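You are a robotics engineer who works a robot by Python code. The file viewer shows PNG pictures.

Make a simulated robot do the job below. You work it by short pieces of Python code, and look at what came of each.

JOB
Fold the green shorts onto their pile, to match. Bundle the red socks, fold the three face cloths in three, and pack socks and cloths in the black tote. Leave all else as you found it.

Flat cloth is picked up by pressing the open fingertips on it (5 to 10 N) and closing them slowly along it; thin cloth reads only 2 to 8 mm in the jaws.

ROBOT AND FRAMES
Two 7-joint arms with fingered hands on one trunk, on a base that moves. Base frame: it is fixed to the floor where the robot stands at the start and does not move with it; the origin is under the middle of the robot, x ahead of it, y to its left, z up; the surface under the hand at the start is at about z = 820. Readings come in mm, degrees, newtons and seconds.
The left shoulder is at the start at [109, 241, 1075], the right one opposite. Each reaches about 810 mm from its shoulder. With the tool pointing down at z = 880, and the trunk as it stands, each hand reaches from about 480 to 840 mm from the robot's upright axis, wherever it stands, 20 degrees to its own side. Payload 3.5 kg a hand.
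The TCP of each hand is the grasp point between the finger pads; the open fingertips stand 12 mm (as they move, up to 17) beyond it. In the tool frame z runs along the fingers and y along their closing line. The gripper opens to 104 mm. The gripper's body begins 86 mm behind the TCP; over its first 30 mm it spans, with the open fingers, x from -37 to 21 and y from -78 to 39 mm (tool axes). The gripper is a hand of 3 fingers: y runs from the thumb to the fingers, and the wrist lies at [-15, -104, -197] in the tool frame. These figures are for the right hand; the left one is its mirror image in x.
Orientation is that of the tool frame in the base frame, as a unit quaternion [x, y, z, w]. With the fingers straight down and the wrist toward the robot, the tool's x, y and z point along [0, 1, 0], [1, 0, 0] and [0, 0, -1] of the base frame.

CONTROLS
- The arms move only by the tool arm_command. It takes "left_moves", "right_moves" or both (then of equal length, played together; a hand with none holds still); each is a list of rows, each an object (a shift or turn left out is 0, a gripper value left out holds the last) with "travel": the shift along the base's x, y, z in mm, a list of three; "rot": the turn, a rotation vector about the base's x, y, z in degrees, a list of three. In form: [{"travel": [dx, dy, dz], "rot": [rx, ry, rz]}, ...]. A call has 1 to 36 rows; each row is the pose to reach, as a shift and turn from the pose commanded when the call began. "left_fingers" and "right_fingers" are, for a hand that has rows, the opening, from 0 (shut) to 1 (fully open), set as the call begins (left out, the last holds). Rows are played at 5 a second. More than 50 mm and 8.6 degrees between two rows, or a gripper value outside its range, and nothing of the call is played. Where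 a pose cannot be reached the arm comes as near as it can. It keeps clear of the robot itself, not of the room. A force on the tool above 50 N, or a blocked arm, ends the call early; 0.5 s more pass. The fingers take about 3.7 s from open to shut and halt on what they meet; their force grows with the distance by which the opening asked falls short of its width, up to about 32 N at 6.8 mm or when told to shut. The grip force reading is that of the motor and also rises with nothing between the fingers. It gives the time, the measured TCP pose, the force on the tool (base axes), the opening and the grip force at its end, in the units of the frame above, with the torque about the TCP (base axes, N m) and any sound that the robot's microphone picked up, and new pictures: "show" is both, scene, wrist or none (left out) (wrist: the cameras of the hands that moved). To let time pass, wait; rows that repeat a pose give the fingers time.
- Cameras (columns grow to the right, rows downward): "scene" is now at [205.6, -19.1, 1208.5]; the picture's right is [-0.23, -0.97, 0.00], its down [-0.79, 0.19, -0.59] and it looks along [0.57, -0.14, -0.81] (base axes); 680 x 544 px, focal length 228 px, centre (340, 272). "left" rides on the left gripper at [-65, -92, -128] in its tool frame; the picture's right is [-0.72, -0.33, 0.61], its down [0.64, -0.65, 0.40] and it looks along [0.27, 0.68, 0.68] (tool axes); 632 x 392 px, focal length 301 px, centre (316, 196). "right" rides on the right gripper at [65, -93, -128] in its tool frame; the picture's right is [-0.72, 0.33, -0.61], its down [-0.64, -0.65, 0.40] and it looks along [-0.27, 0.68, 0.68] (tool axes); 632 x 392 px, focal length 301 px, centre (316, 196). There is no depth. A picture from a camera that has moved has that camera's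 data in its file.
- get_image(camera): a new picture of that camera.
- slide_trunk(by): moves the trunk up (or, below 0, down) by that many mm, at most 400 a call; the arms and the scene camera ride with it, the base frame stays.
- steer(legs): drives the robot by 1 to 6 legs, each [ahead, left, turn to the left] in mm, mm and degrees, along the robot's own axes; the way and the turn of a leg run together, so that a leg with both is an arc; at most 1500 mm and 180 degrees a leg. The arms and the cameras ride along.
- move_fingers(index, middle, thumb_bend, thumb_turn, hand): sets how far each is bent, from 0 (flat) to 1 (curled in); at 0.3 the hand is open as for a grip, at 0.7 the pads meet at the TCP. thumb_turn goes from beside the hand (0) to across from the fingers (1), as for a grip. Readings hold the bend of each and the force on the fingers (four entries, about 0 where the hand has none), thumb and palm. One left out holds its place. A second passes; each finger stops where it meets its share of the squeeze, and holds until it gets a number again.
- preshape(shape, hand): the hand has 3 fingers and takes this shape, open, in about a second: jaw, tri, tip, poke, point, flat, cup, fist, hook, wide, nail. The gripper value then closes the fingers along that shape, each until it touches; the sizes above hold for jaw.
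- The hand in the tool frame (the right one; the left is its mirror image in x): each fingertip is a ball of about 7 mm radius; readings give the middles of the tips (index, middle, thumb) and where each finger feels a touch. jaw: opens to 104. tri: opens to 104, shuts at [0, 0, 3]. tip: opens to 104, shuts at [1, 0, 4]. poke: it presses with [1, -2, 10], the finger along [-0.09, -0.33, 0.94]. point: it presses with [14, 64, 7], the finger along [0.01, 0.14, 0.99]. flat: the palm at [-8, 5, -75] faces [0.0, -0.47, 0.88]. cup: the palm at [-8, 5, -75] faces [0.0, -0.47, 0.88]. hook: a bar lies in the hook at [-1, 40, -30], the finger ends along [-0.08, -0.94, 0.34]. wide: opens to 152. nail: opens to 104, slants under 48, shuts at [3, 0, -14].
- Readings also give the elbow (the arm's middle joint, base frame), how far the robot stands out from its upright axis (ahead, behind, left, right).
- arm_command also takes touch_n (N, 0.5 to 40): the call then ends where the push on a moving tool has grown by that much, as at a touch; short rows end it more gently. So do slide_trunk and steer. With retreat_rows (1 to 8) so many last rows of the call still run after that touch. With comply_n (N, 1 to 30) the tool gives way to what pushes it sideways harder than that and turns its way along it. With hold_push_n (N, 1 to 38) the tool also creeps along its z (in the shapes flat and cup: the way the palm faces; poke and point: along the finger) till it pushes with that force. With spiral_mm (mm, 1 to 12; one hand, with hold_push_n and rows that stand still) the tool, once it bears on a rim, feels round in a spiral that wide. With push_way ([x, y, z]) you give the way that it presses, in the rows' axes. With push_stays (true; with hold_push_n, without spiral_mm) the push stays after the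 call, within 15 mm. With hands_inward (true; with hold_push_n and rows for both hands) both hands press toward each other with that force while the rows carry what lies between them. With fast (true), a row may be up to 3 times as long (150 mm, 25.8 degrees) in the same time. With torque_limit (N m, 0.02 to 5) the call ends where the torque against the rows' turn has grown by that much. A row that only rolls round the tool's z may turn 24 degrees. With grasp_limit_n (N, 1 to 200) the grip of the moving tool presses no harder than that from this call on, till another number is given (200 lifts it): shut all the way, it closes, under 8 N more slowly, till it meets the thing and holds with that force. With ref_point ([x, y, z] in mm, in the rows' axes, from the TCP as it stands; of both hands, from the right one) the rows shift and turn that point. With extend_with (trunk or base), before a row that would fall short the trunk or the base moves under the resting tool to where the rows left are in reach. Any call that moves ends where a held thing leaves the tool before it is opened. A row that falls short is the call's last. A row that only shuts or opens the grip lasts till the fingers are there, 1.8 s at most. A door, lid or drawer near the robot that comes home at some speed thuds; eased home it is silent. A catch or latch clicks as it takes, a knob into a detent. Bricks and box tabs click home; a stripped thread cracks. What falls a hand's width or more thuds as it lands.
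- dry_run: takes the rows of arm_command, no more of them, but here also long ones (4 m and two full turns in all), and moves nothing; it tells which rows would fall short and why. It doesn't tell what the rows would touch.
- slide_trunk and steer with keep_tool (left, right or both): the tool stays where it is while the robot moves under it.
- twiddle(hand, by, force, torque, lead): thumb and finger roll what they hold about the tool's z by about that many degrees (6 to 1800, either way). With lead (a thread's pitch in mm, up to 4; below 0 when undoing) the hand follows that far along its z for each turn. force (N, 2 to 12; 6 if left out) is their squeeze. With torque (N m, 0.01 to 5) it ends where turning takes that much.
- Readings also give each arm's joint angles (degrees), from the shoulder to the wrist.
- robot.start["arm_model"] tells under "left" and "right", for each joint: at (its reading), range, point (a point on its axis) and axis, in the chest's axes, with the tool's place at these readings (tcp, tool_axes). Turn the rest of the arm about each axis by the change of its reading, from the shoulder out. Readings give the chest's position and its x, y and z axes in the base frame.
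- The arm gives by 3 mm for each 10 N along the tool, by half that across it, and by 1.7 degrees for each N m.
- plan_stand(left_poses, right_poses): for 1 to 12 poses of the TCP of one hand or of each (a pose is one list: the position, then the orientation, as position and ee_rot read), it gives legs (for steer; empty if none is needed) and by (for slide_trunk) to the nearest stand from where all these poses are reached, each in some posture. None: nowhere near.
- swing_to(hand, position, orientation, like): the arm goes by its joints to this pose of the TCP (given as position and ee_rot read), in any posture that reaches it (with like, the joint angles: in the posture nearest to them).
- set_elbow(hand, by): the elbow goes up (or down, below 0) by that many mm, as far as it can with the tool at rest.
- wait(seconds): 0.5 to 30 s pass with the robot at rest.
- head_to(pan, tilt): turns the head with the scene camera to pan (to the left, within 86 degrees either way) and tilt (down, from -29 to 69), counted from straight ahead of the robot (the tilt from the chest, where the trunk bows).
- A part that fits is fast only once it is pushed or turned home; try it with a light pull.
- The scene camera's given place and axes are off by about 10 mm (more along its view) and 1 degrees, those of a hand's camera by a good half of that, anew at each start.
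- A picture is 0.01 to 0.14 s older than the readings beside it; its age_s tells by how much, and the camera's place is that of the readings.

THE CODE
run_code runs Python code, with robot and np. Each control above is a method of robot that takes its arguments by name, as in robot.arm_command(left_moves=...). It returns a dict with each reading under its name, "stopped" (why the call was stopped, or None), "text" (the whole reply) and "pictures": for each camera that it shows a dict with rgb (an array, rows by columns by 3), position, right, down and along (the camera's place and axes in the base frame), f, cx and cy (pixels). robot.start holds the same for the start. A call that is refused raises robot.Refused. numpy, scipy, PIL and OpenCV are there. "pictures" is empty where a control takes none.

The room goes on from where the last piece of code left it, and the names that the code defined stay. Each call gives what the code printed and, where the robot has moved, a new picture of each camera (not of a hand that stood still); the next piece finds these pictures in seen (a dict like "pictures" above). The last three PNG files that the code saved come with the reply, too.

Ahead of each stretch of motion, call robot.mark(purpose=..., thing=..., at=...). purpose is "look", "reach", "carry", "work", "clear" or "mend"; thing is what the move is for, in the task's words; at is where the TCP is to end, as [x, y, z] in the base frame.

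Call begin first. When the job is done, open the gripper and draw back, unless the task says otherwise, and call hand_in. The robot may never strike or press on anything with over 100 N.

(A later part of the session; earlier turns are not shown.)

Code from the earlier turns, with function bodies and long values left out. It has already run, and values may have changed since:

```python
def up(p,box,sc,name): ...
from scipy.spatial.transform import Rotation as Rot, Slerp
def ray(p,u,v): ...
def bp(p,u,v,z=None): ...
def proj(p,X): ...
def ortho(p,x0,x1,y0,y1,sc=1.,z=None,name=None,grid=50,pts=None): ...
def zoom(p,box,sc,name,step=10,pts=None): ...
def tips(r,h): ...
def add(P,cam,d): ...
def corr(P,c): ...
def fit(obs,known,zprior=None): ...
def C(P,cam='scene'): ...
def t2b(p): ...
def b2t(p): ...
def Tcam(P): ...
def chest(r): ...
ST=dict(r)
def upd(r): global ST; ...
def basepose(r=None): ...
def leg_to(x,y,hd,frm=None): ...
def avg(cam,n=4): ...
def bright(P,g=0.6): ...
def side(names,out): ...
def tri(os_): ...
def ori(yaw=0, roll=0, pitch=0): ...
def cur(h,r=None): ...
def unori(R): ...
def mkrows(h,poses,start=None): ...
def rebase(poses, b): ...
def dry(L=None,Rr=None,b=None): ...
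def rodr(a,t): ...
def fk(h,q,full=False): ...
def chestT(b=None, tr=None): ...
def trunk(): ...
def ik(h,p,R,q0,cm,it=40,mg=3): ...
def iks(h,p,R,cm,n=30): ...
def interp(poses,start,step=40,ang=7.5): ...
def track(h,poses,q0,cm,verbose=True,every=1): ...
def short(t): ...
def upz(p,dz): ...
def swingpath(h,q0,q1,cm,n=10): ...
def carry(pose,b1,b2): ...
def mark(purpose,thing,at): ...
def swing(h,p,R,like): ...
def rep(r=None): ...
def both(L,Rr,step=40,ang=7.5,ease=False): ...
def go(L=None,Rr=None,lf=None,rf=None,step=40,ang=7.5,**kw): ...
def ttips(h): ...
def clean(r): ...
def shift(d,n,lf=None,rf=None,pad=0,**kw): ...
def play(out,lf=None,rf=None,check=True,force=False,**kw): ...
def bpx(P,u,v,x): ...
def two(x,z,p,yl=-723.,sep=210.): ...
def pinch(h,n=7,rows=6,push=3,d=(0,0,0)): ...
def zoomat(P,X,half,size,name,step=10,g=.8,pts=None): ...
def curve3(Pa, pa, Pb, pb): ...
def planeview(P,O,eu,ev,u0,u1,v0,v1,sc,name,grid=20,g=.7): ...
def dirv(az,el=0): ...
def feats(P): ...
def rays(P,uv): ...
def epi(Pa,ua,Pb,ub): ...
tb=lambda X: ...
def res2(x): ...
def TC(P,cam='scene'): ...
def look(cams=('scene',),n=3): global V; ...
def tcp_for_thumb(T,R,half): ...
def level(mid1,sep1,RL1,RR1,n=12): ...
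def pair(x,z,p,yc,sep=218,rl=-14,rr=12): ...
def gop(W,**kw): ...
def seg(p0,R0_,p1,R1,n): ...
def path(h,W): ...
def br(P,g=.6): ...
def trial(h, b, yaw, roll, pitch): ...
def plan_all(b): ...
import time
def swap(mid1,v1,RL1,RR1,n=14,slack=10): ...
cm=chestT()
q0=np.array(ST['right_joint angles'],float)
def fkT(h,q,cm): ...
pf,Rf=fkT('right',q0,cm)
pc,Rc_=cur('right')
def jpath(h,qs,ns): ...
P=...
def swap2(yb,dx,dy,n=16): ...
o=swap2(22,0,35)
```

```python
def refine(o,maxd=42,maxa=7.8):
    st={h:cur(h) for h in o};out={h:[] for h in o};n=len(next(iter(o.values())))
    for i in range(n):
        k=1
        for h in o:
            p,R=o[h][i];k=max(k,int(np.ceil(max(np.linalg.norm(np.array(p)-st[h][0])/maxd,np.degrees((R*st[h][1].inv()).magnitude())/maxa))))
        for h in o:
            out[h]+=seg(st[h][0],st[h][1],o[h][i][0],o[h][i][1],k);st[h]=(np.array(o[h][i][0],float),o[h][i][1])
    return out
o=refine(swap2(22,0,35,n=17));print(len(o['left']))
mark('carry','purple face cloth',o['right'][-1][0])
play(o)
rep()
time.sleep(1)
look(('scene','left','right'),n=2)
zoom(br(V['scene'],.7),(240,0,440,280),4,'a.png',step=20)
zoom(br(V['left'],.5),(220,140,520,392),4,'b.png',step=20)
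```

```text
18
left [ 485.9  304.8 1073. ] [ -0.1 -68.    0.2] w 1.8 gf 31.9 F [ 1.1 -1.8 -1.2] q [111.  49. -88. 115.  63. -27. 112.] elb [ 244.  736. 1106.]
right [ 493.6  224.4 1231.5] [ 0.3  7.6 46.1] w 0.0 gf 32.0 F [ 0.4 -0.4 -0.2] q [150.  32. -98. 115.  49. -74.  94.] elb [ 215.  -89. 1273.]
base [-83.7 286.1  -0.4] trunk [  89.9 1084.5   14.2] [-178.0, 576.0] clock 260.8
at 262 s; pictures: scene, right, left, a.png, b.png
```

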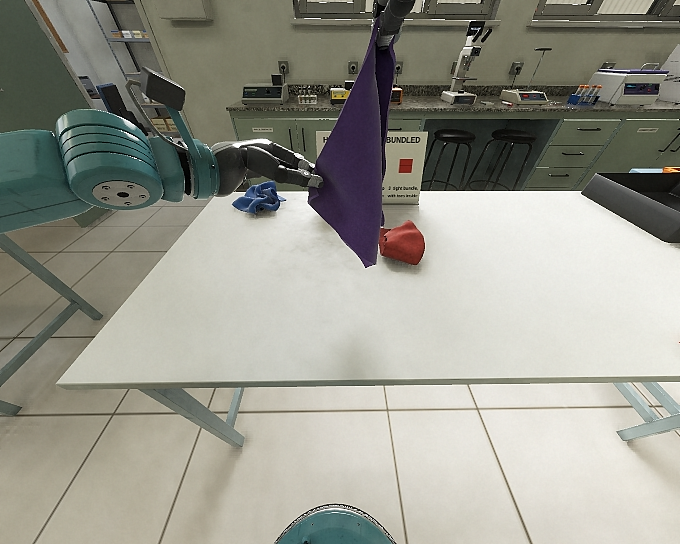

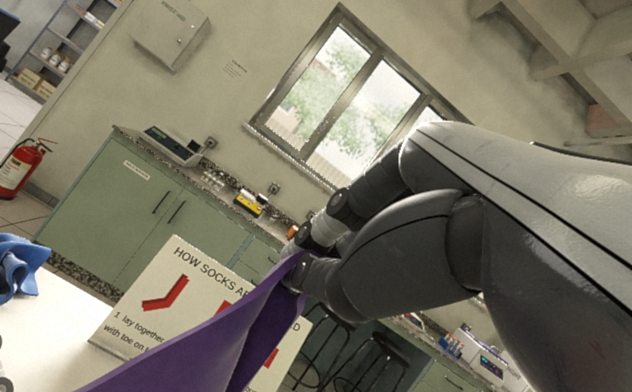

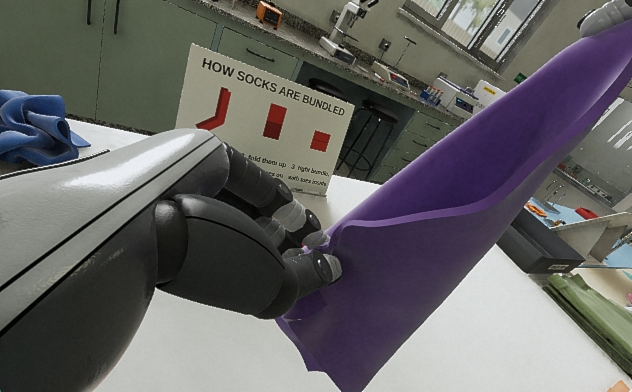

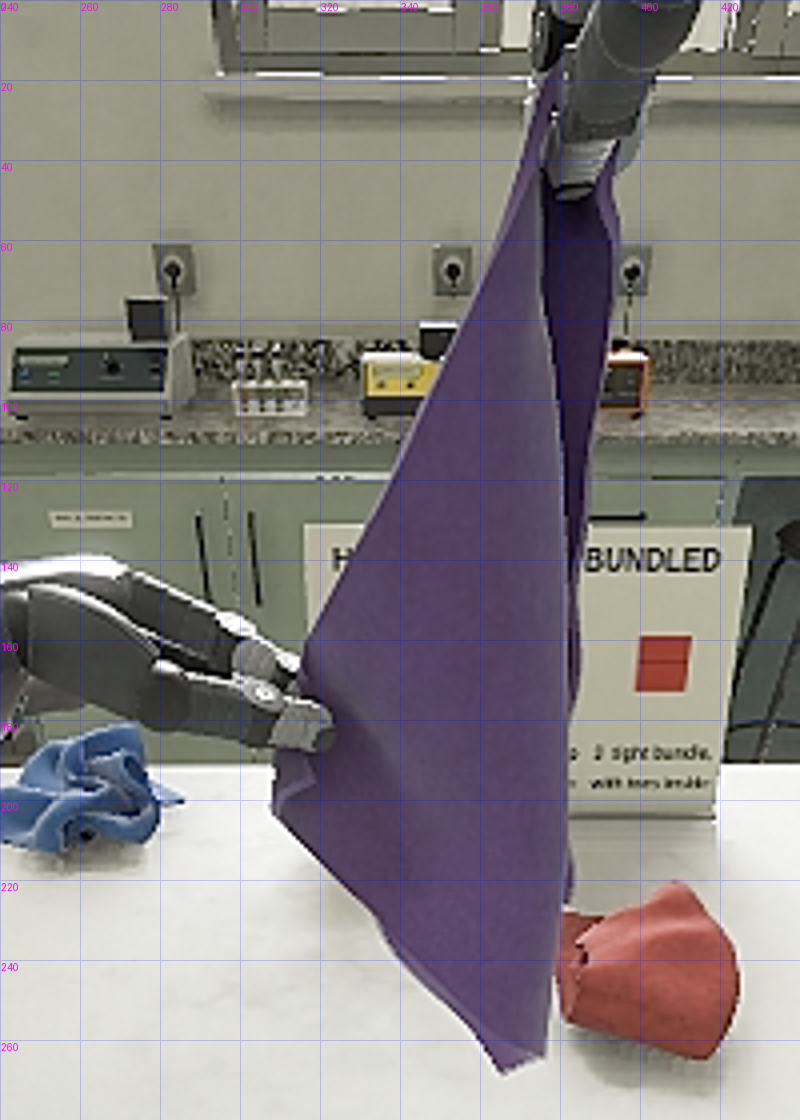

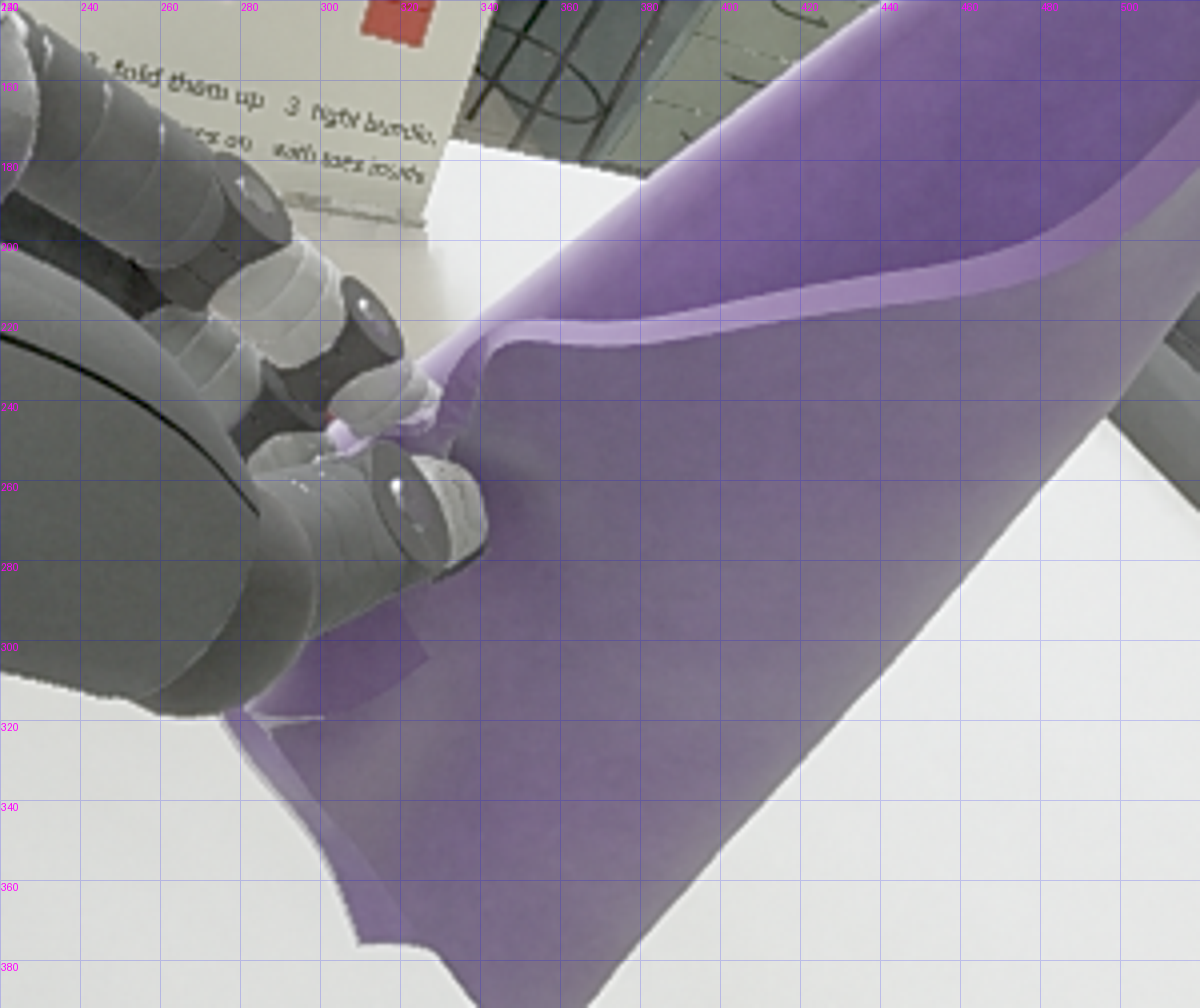

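```python
p0,R0_=cur('left')
tg=p0+[0,32,-18]
mark('mend','purple face cloth',tg)
play({'left':path('left',[(p0,R0_,4),(tg,ori(0,-70,0),3)])},lf=.36)
time.sleep(1.2)
look(('scene','left','right'),n=2)
zoom(br(V['scene'],.7),(260,100,420,280),6,'a.png',step=20)
zoom(br(V['left'],.5),(220,140,520,392),4,'b.png',step=20)
```

```text
at 267 s; pictures: scene, left, a.png, b.png
```

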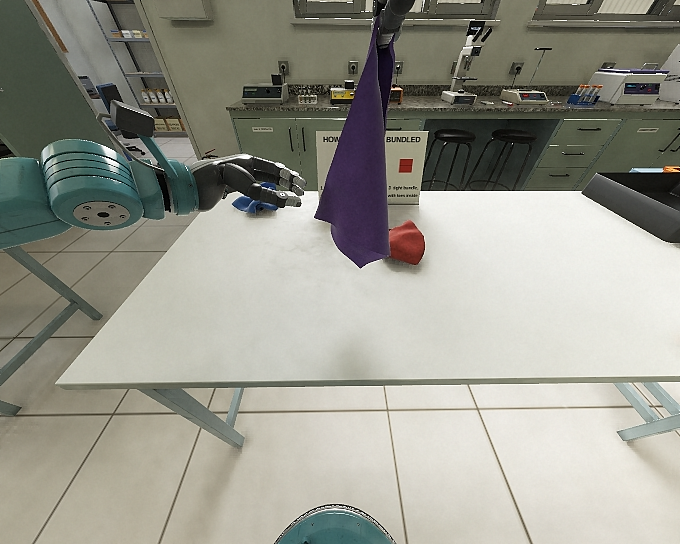

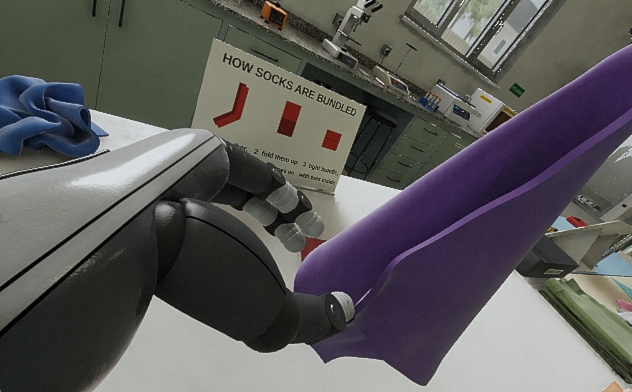

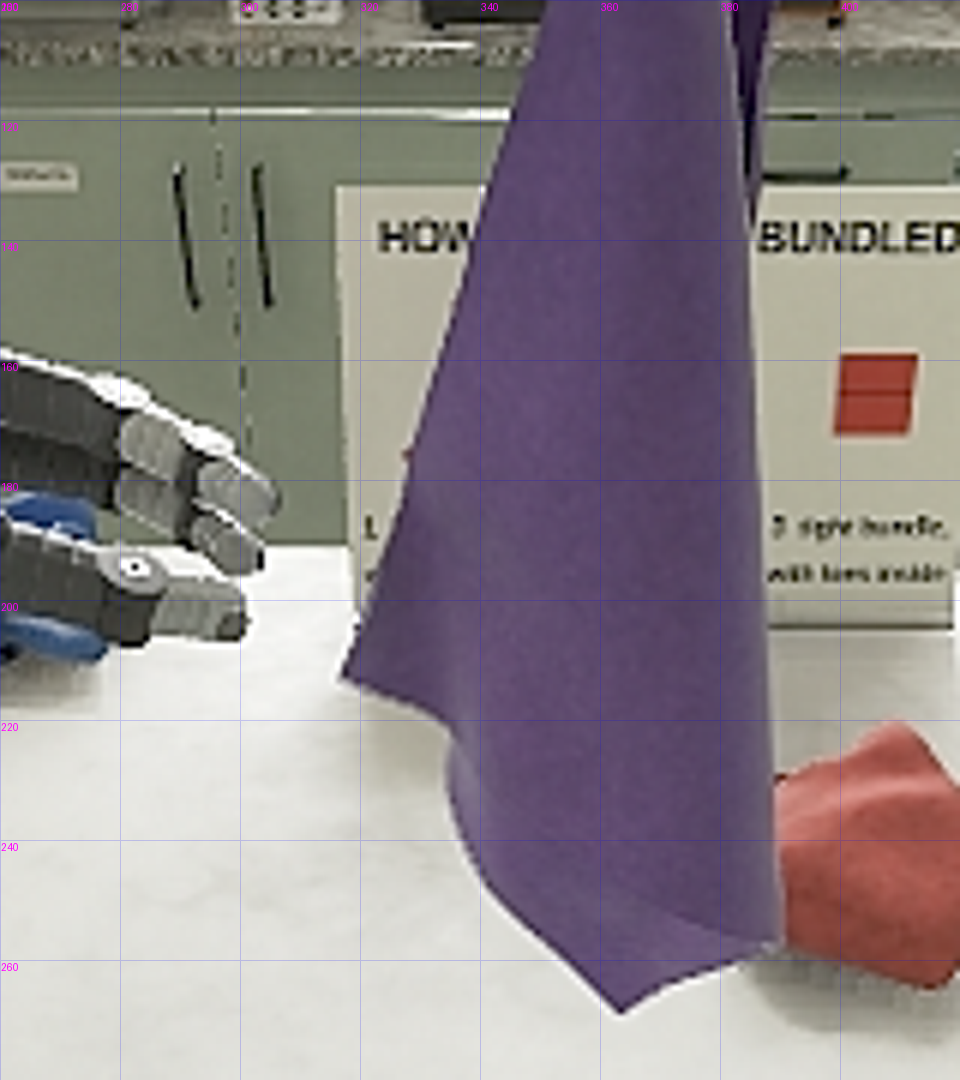

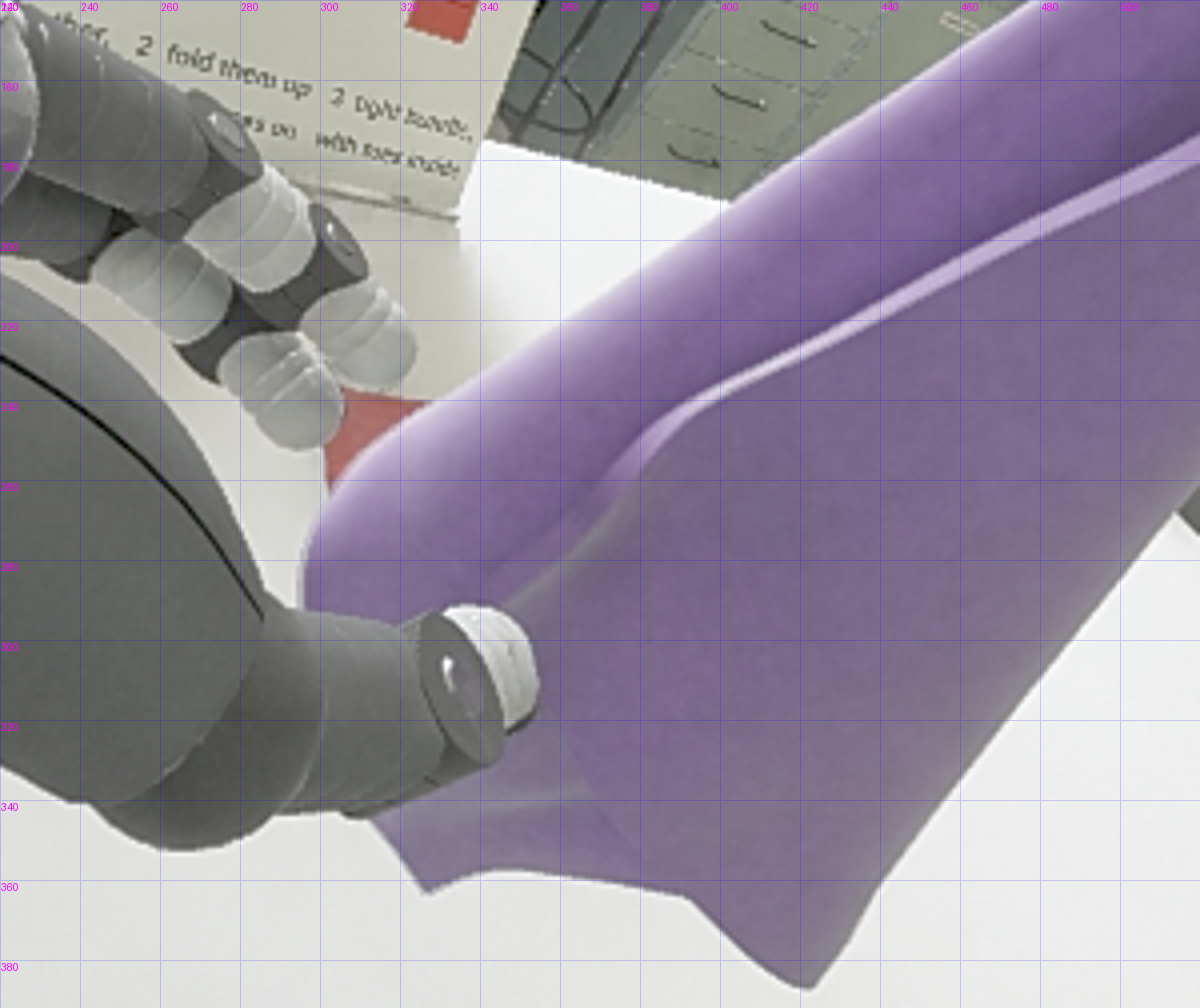

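```python
look(('scene','left'),n=1);Va=V
look(('scene','left'),n=1)
zoom(br(V['scene'],.7),(290,150,370,250),10,'a.png',step=10)
zoom(br(V['left'],.5),(300,200,460,380),6,'b.png',step=20)
zoom(br(Va['left'],.5),(300,200,460,380),6,'c.png',step=20)
```

```text
at 270 s; pictures: a.png, b.png, c.png
```

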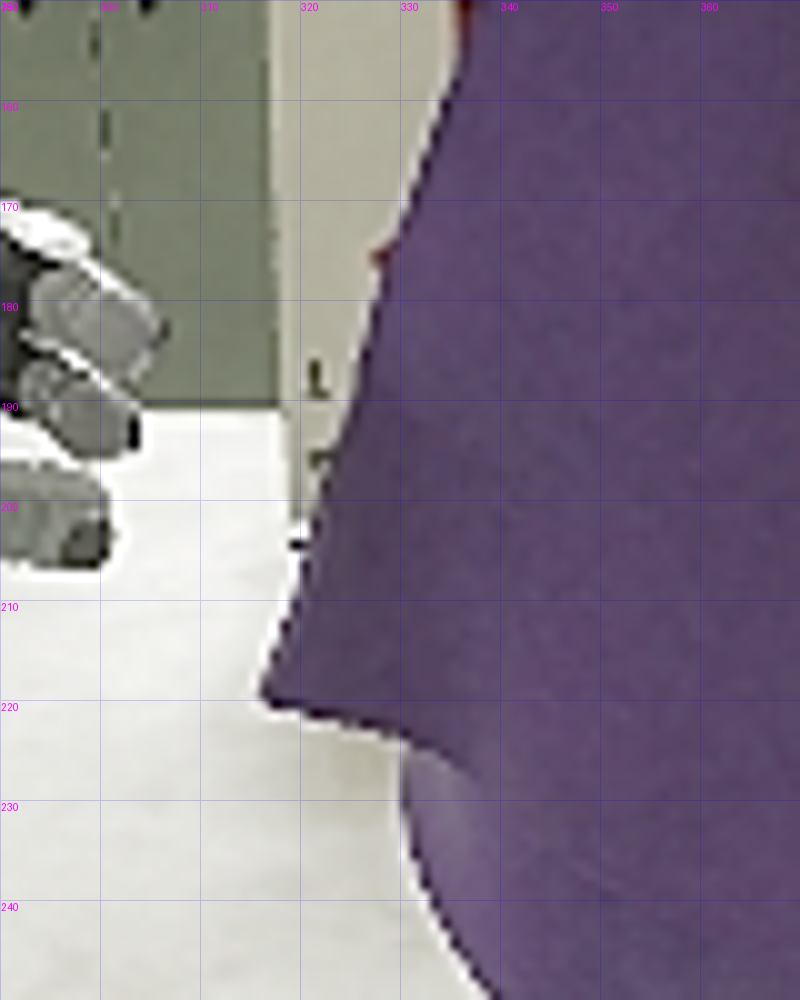

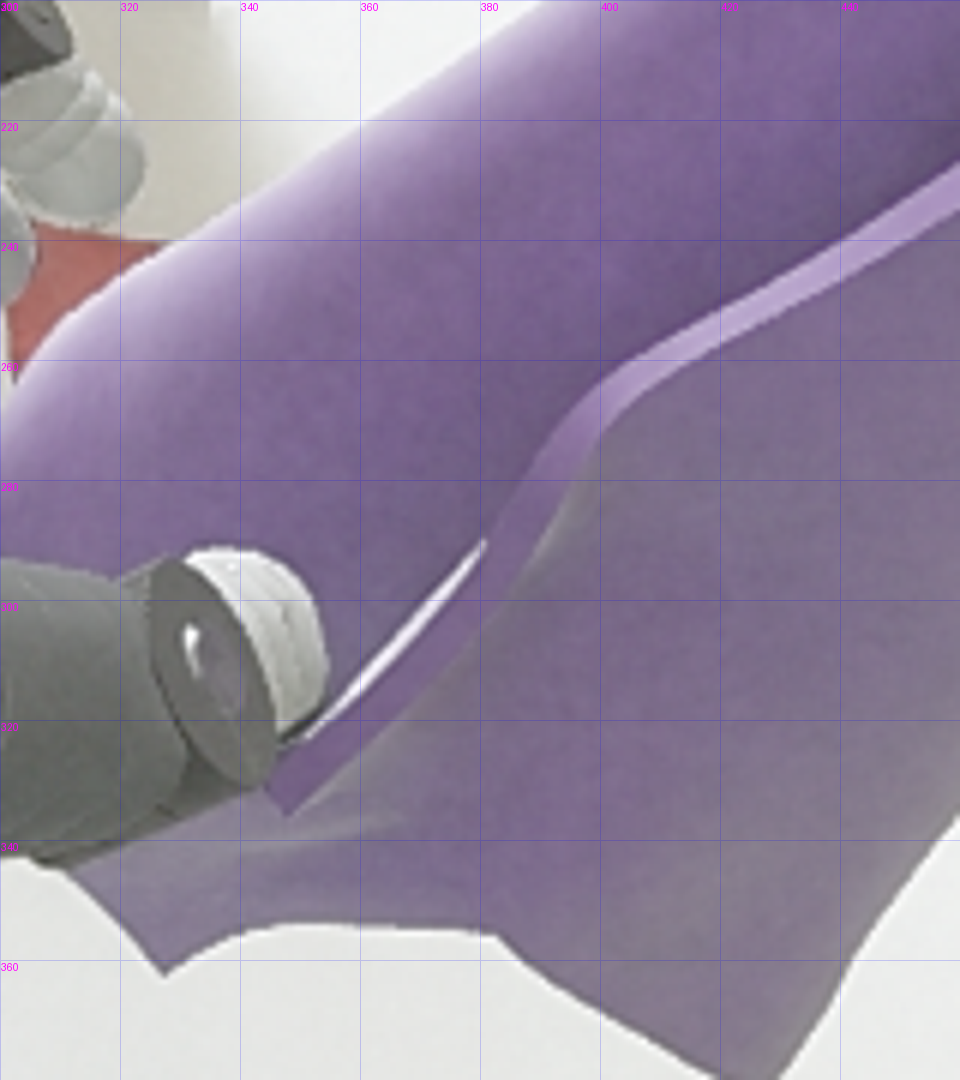

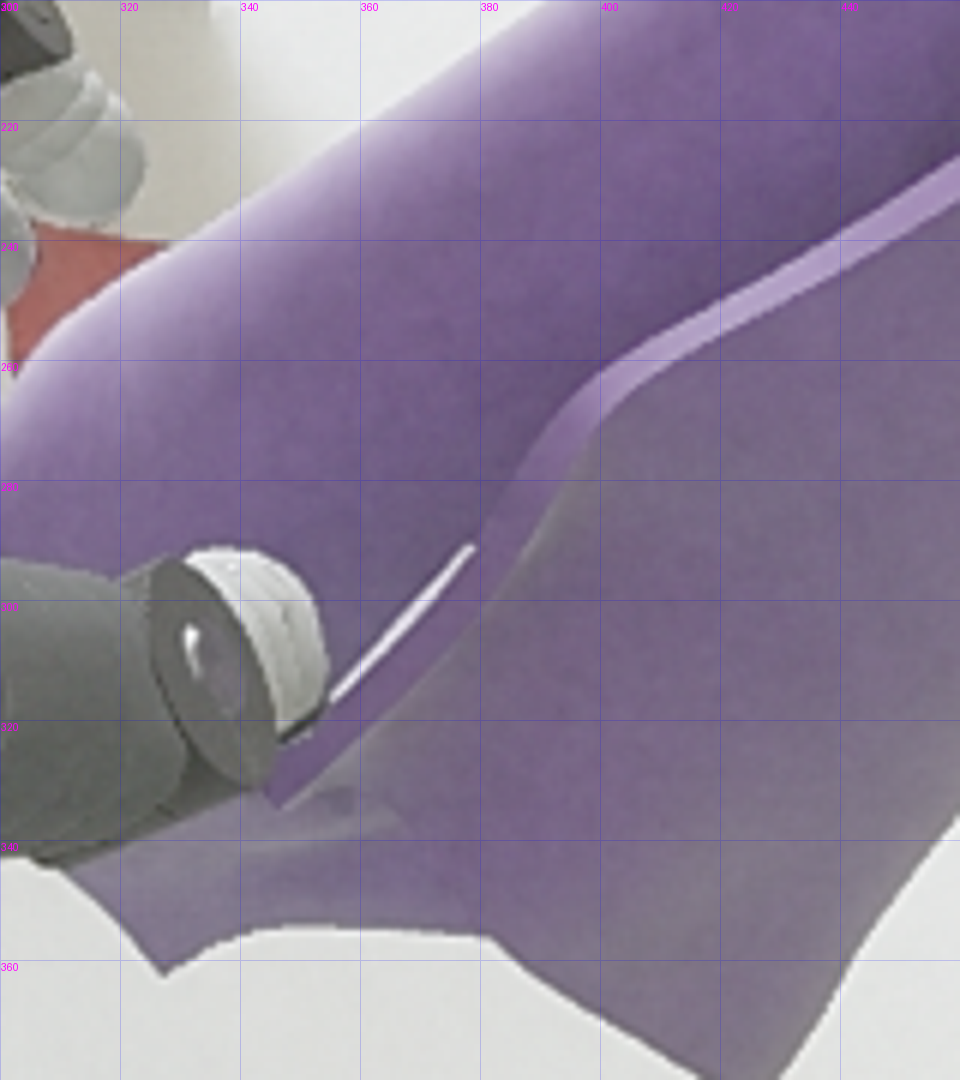

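```python
S,Lc=V['scene'],V['left']
A_,e=tri([(S,(316,220)),(Lc,(345.5,333))]);print(A_,e)
print(curve3(Lc,[(360,318),(377,300),(397,270),(440,244)],S,[(316,220),(320,207),(325,191),(330,173),(337,152),(347,120)]))
print('side edge',curve3(S,[(322,221.5),(330,224),(337,228)],Lc,[(345.5,333),(352,333),(360,332),(367,337),(380,355)]))
print(Lc['position'],cur('left')[0],ttips('left'))
def cornerpx(P,box,side_='left'):
    im=P['rgb'].astype(int)[box[1]:box[3],box[0]:box[2]]
    m=(im[...,2]>im[...,1]+12)&(im[...,0]>im[...,1]+4)
    ys,xs=np.nonzero(m);i=np.argmin(xs-0.3*ys) if side_=='left' else np.argmax(xs+.3*ys)
    return xs[i]+box[0],ys[i]+box[1]
for k in range(8):
    r=robot.get_image(camera='scene');print(cornerpx(r['pictures']['scene'],(305,195,328,235)),r.get('clock'),end=' | ')
```

```text
[ 459.2  307.5 1022.7] [0.2815855535482313, 0.7492953262257852]
[[ 461.9  302.8 1035.3    0.1]
 [ 464.9  298.  1049.6    0.1]
 [ 473.1  290.7 1068.1    0.1]
 [ 470.2  282.  1096.2    0. ]]
side edge [[ 461.3  298.6 1018.3    0.1]
 [ 453.   285.7 1018.9    0. ]
 [ 469.2  274.8 1001.1    0. ]]
[ 394.   437.3 1164.5] [ 485.7  337.1 1055. ] [[ 512.6  332.  1059.2]
 [ 511.8  337.1 1043. ]
 [ 458.9  334.3 1054. ]]
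(np.int64(317), np.int64(218)) None | (np.int64(317), np.int64(218)) None | (np.int64(318), np.int64(218)) None | (np.int64(317), np.int64(217)) None | (np.int64(317), np.int64(218)) None | (np.int64(317), np.int64(218)) None | (np.int64(317), np.int64(218)) None | (np.int64(318), np.int64(218)) None |
at 273 s; pictures: none, as the robot has not moved
```

```python
G=np.array([467,290.5,1032.5]);QL=ori(10,-74,0)
P=path('left',[([464,326,1041],ori(6,-73,0),2),(G,QL,3)])
track('left',P,ST['left_joint angles'],chestT(),every=2)
mark('reach','purple face cloth',G)
play({'left':P})
look(('scene','left'),n=1)
zoom(br(V['scene'],.7),(280,160,370,250),10,'a.png',step=10)
zoom(br(V['left'],.5),(240,170,440,370),5,'b.png',step=20)
print(ttips('left'))
```

```text
l 0 [ 474.9  331.6 1048. ] [  3.  -71.6  -0. ] [103.3  55.8 -85.2 121.6  48.8 -25.2 123.3] err 0 0 elb [ 220.9  759.6 1077.3]
l 2 [ 465.   314.2 1038.2] [  7.3 -73.3   0. ] [ 94.4  52.8 -78.1 126.9  32.3 -35.  136.7] err 0 0 elb [ 230.4  749.4 1048.8]
l 4 [ 467.   290.5 1032.5] [ 10. -74.  -0.] [ 91.1  47.1 -76.2 127.2  24.9 -42.4 142. ] err 0 0 elb [ 249.1  728.  1033.2]
[[ 494.7  290.8 1036.7]
 [ 493.3  294.6 1020.2]
 [ 441.5  283.3 1031.2]]
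at 274 s; pictures: scene, left, a.png, b.png
```

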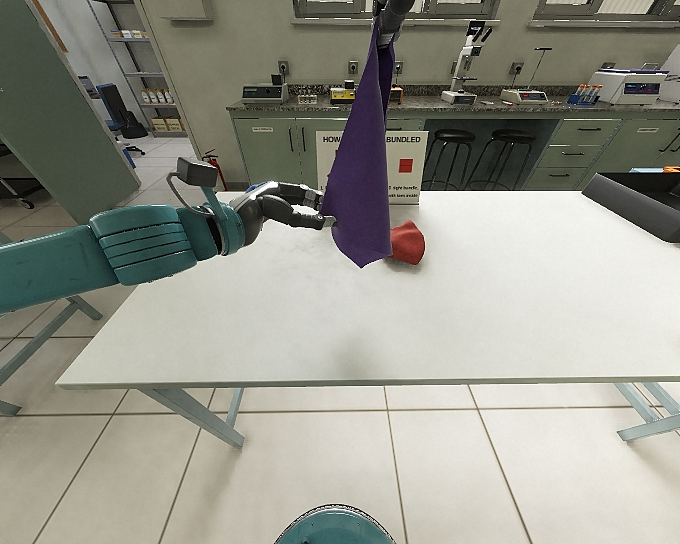

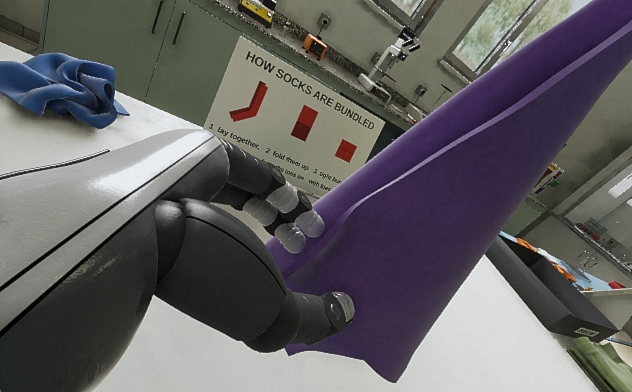

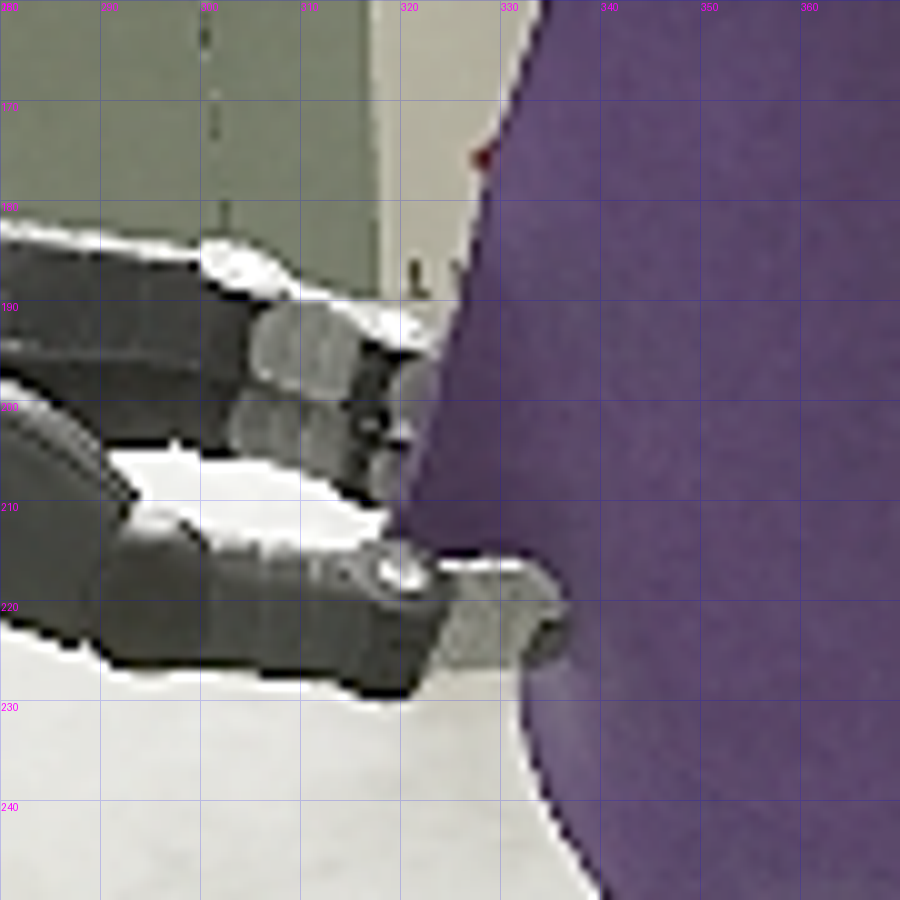

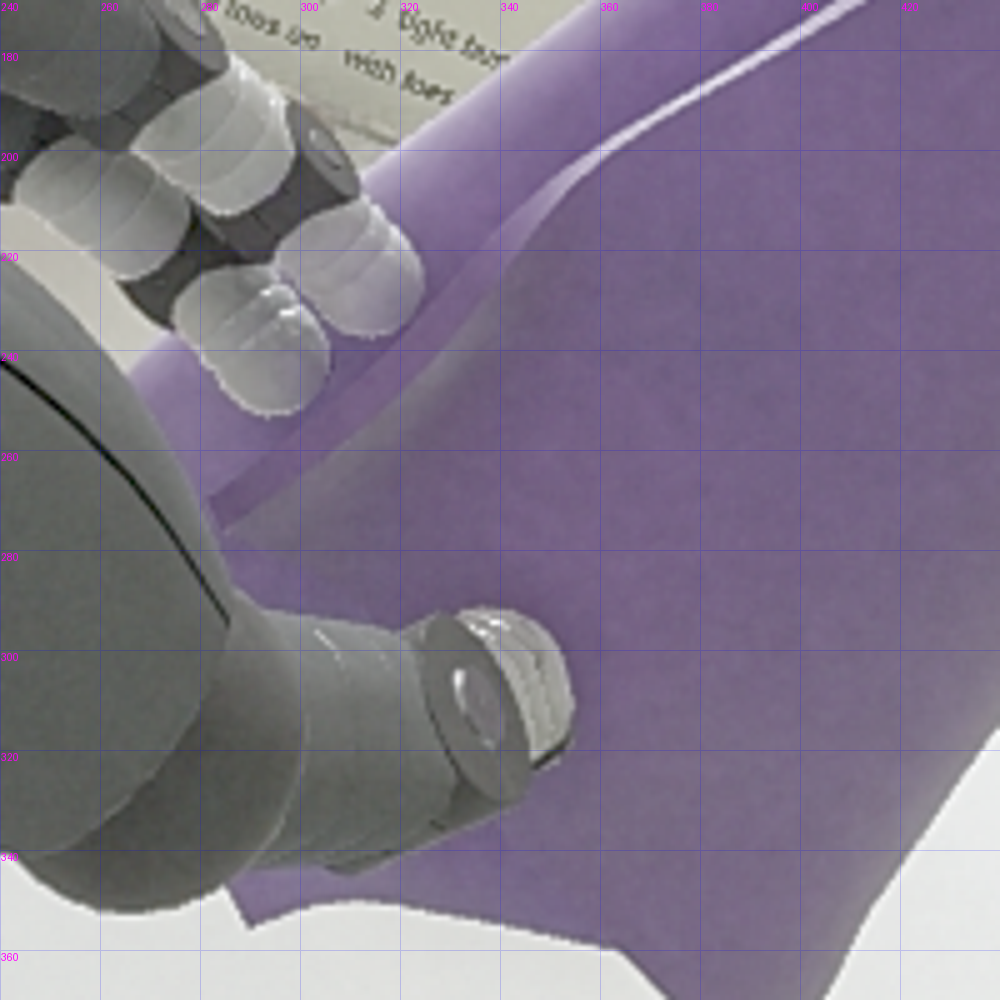

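```python
shift({'left':[0,0,0]},2,lf=0)
print(ST['left_width'],ST['left_gripper_force'])
o=refine(level([486,290,1115],213,ori(0,-12,38),ori(0,12,38),13))
mark('carry','purple face cloth',o['left'][-1][0])
play(o)
rep()
look(('scene','left','right'),n=1)
zoom(br(V['scene'],.7),(230,100,460,330),4.5,'a.png',step=20)
```

```text
0.0 31.9
left [ 485.9  396.5 1115.3] [ -0.1 -11.9  37.9] w 0.0 gf 31.6 F [ 1.7 -0.7 -1.3] q [126.  47. -86. 130.  40. -77.  91.] elb [ 238.  727. 1165.]
right [ 485.7  184.1 1114.4] [-0.2 12.  37.8] w 0.0 gf 31.8 F [ 0.1 -0.6  0.2] q [ 141.   44. -103.  130.   42.  -70.  101.] elb [ 219. -142. 1216.]
base [-83.7 286.1  -0.4] trunk [  90.4 1084.    14.2] [-178.0, 576.0] clock 280.1
at 280 s; pictures: scene, right, left, a.png
```

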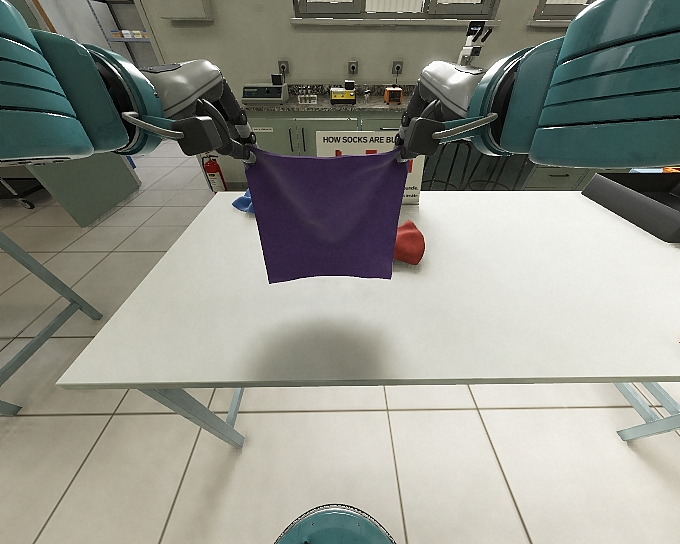

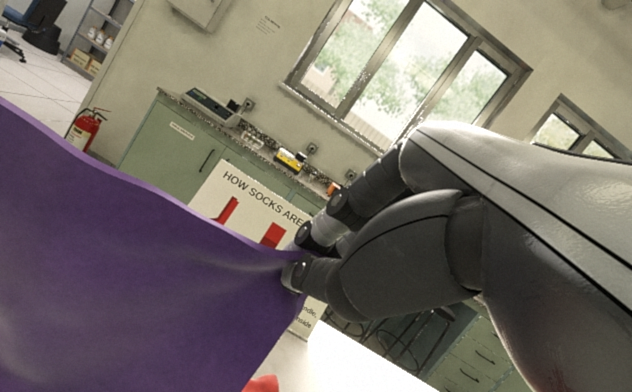

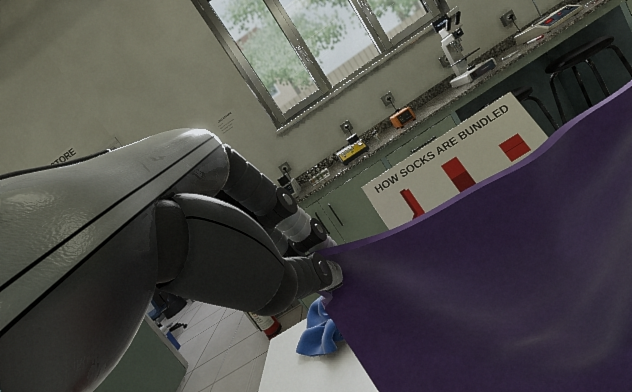

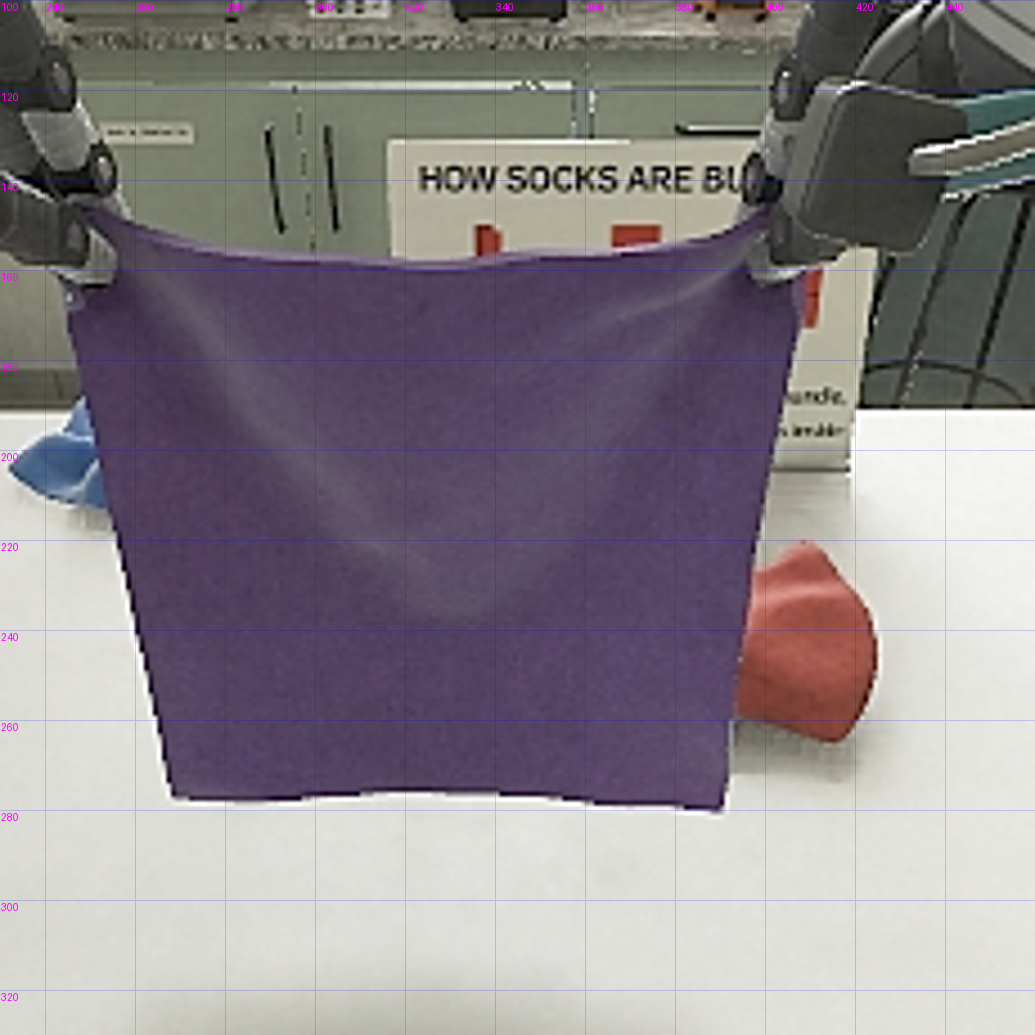

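```python
mark('carry','purple face cloth',[345,-65,1115])
r=upd(robot.steer(legs=[leg_to(-222,-165,0)]));print(clean(r))
rep()
yc=(cur('left')[0][1]+cur('right')[0][1])/2;print(yc)
gop([pair(372,1090,30,yc,sep=219,rl=-12,rr=12)],step=14)
time.sleep(1.5)
look(('scene','left','right'),n=1)
zoom(br(V['scene'],.7),(220,130,520,360),4,'a.png',step=20)
print(ST['left_gripper_force'],ST['right_gripper_force'],b2t(ST['left_ft_force']),b2t(ST['right_ft_force']))
```

```text
[]
left [ 347.1  -47.6 1115.1] [  0.6 -12.2  37.9] w 0.0 gf 32.0 F [ 2.  -0.2 -1.5] q [126.  47. -86. 130.  40. -77.  91.] elb [  95.  279. 1165.]
right [ 349.7 -260.1 1114.8] [ 0.6 12.  37.8] w 0.0 gf 31.4 F [ 0.1 -0.1  0.1] q [ 141.   44. -103.  130.   42.  -70.  101.] elb [  87. -590. 1216.]
base [-215.8 -162.     0.4] trunk [  85.2 1084.    14.2] [-178.0, 576.0] clock 283.7
-153.83021388965255
31.6 32.0 [ 2.  -1.1 -1.2] [ 0.2 -0.1  0.2]
at 287 s; pictures: scene, right, left, a.png
```

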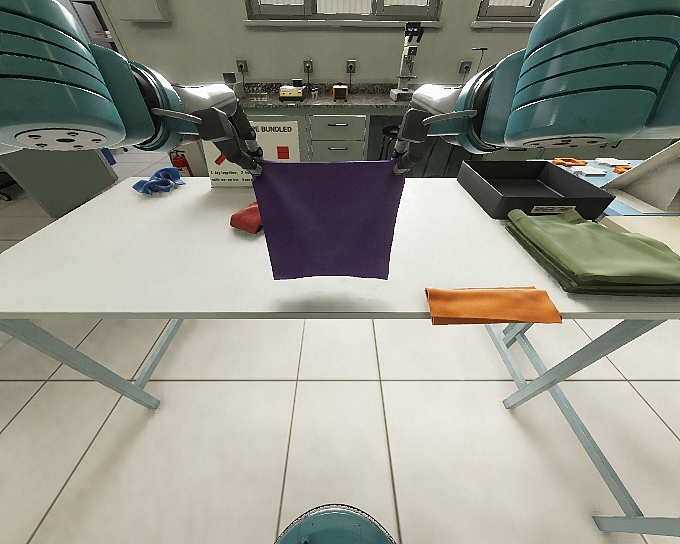

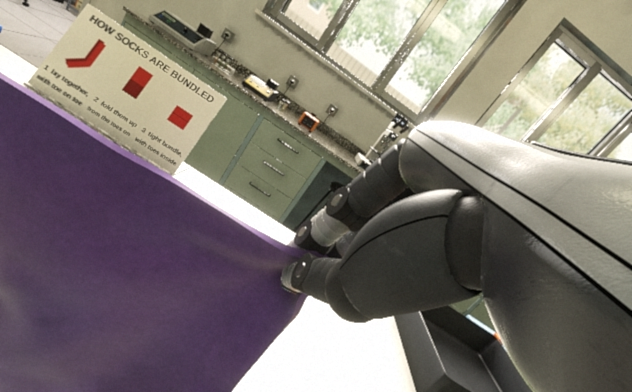

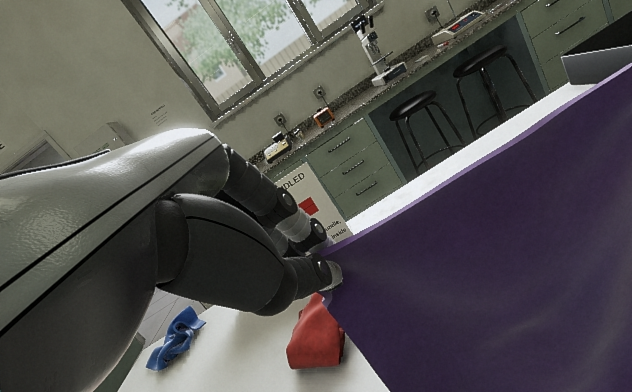

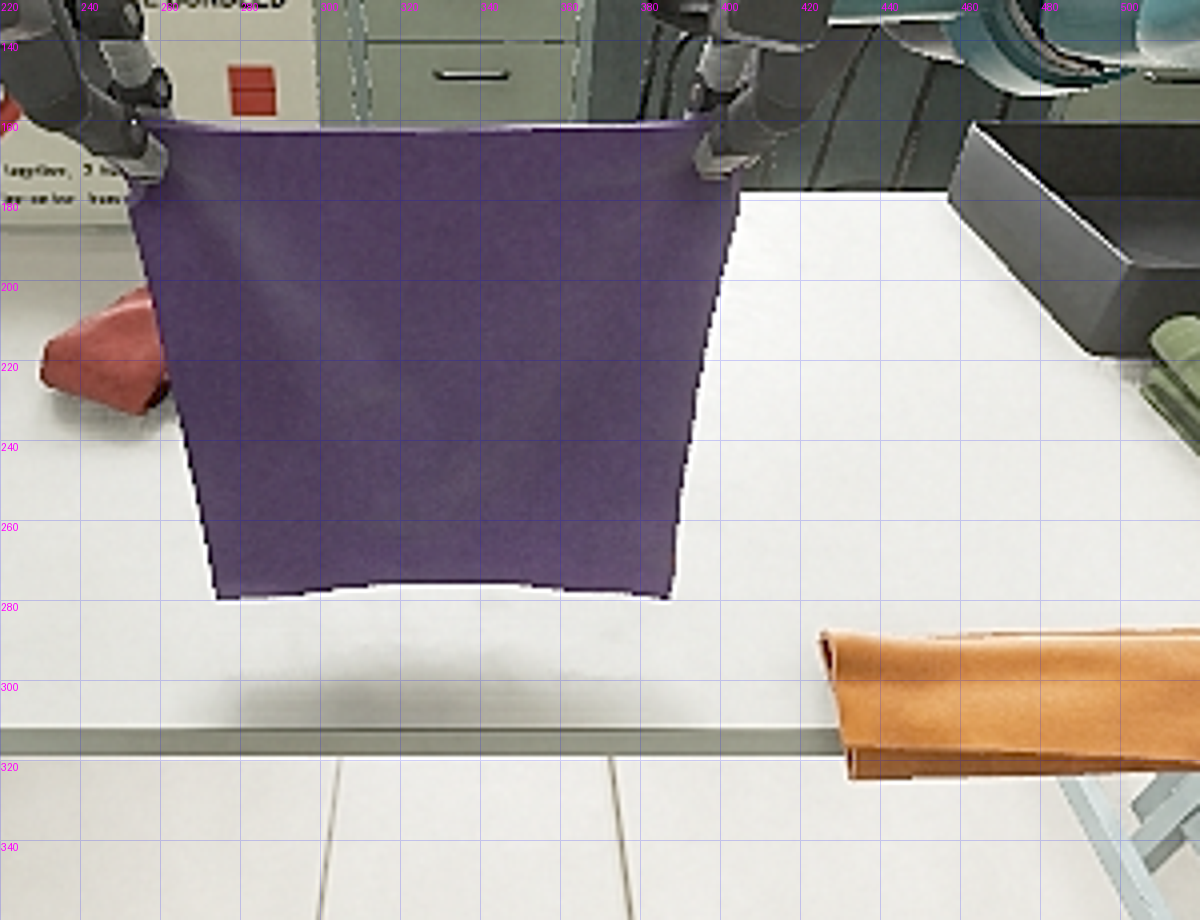

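```python
S=V['scene']
for x in (360,370,380):
    a=bpx(S,274,279.7,x);b=bpx(S,387.5,280,x);m=bpx(S,330,275.5,x+10);print(x,a,b,np.linalg.norm(a-b),m)
print('table edge',bp(S,250,312,821.5),bp(S,400,312,821.5))
print('orange',bp(S,425.5,288,840),bp(S,432.5,324.7,808),bp(S,431,316.5,828))
print(cur('left')[0],cur('right')[0])
```

```text
360 [360.  -28.7 849.7] [ 360.  -280.4  849.4] 251.75315224568766 [ 370.  -152.5  853.3]
370 [370.  -24.6 839.6] [ 370.  -283.4  839.2] 258.8498288146762 [ 380.  -152.   843.4]
380 [380.  -20.5 829.4] [ 380.  -286.4  829. ] 265.94650538366466 [ 390.  -151.4  833.6]
table edge [293.1  13.  821.5] [ 293.6 -300.6  821.5]
orange [ 344.7 -363.2  840. ] [ 271.5 -366.   808. ] [ 277.7 -359.2  828. ]
[ 372.1  -44.5 1090. ] [ 373.  -264.1 1090. ]
at 287 s; pictures: none, as the robot has not moved
```

```python
yc=-154.3
pp=lambda x,z,p: pair(x,z,p,yc,sep=219,rl=-12,rr=12)
mark('work','purple face cloth',[373,yc+110,918])
gop([pp(370,1076,28),pp(331,1042,16),pp(291,1001,8)],step=13)
look(('scene','left','right'),n=1);V1=V
zoom(br(V['scene'],.6),(220,180,460,360),4,'a.png',step=20)
S=V['scene']
```

```text
at 290 s; pictures: scene, right, left, a.png
```

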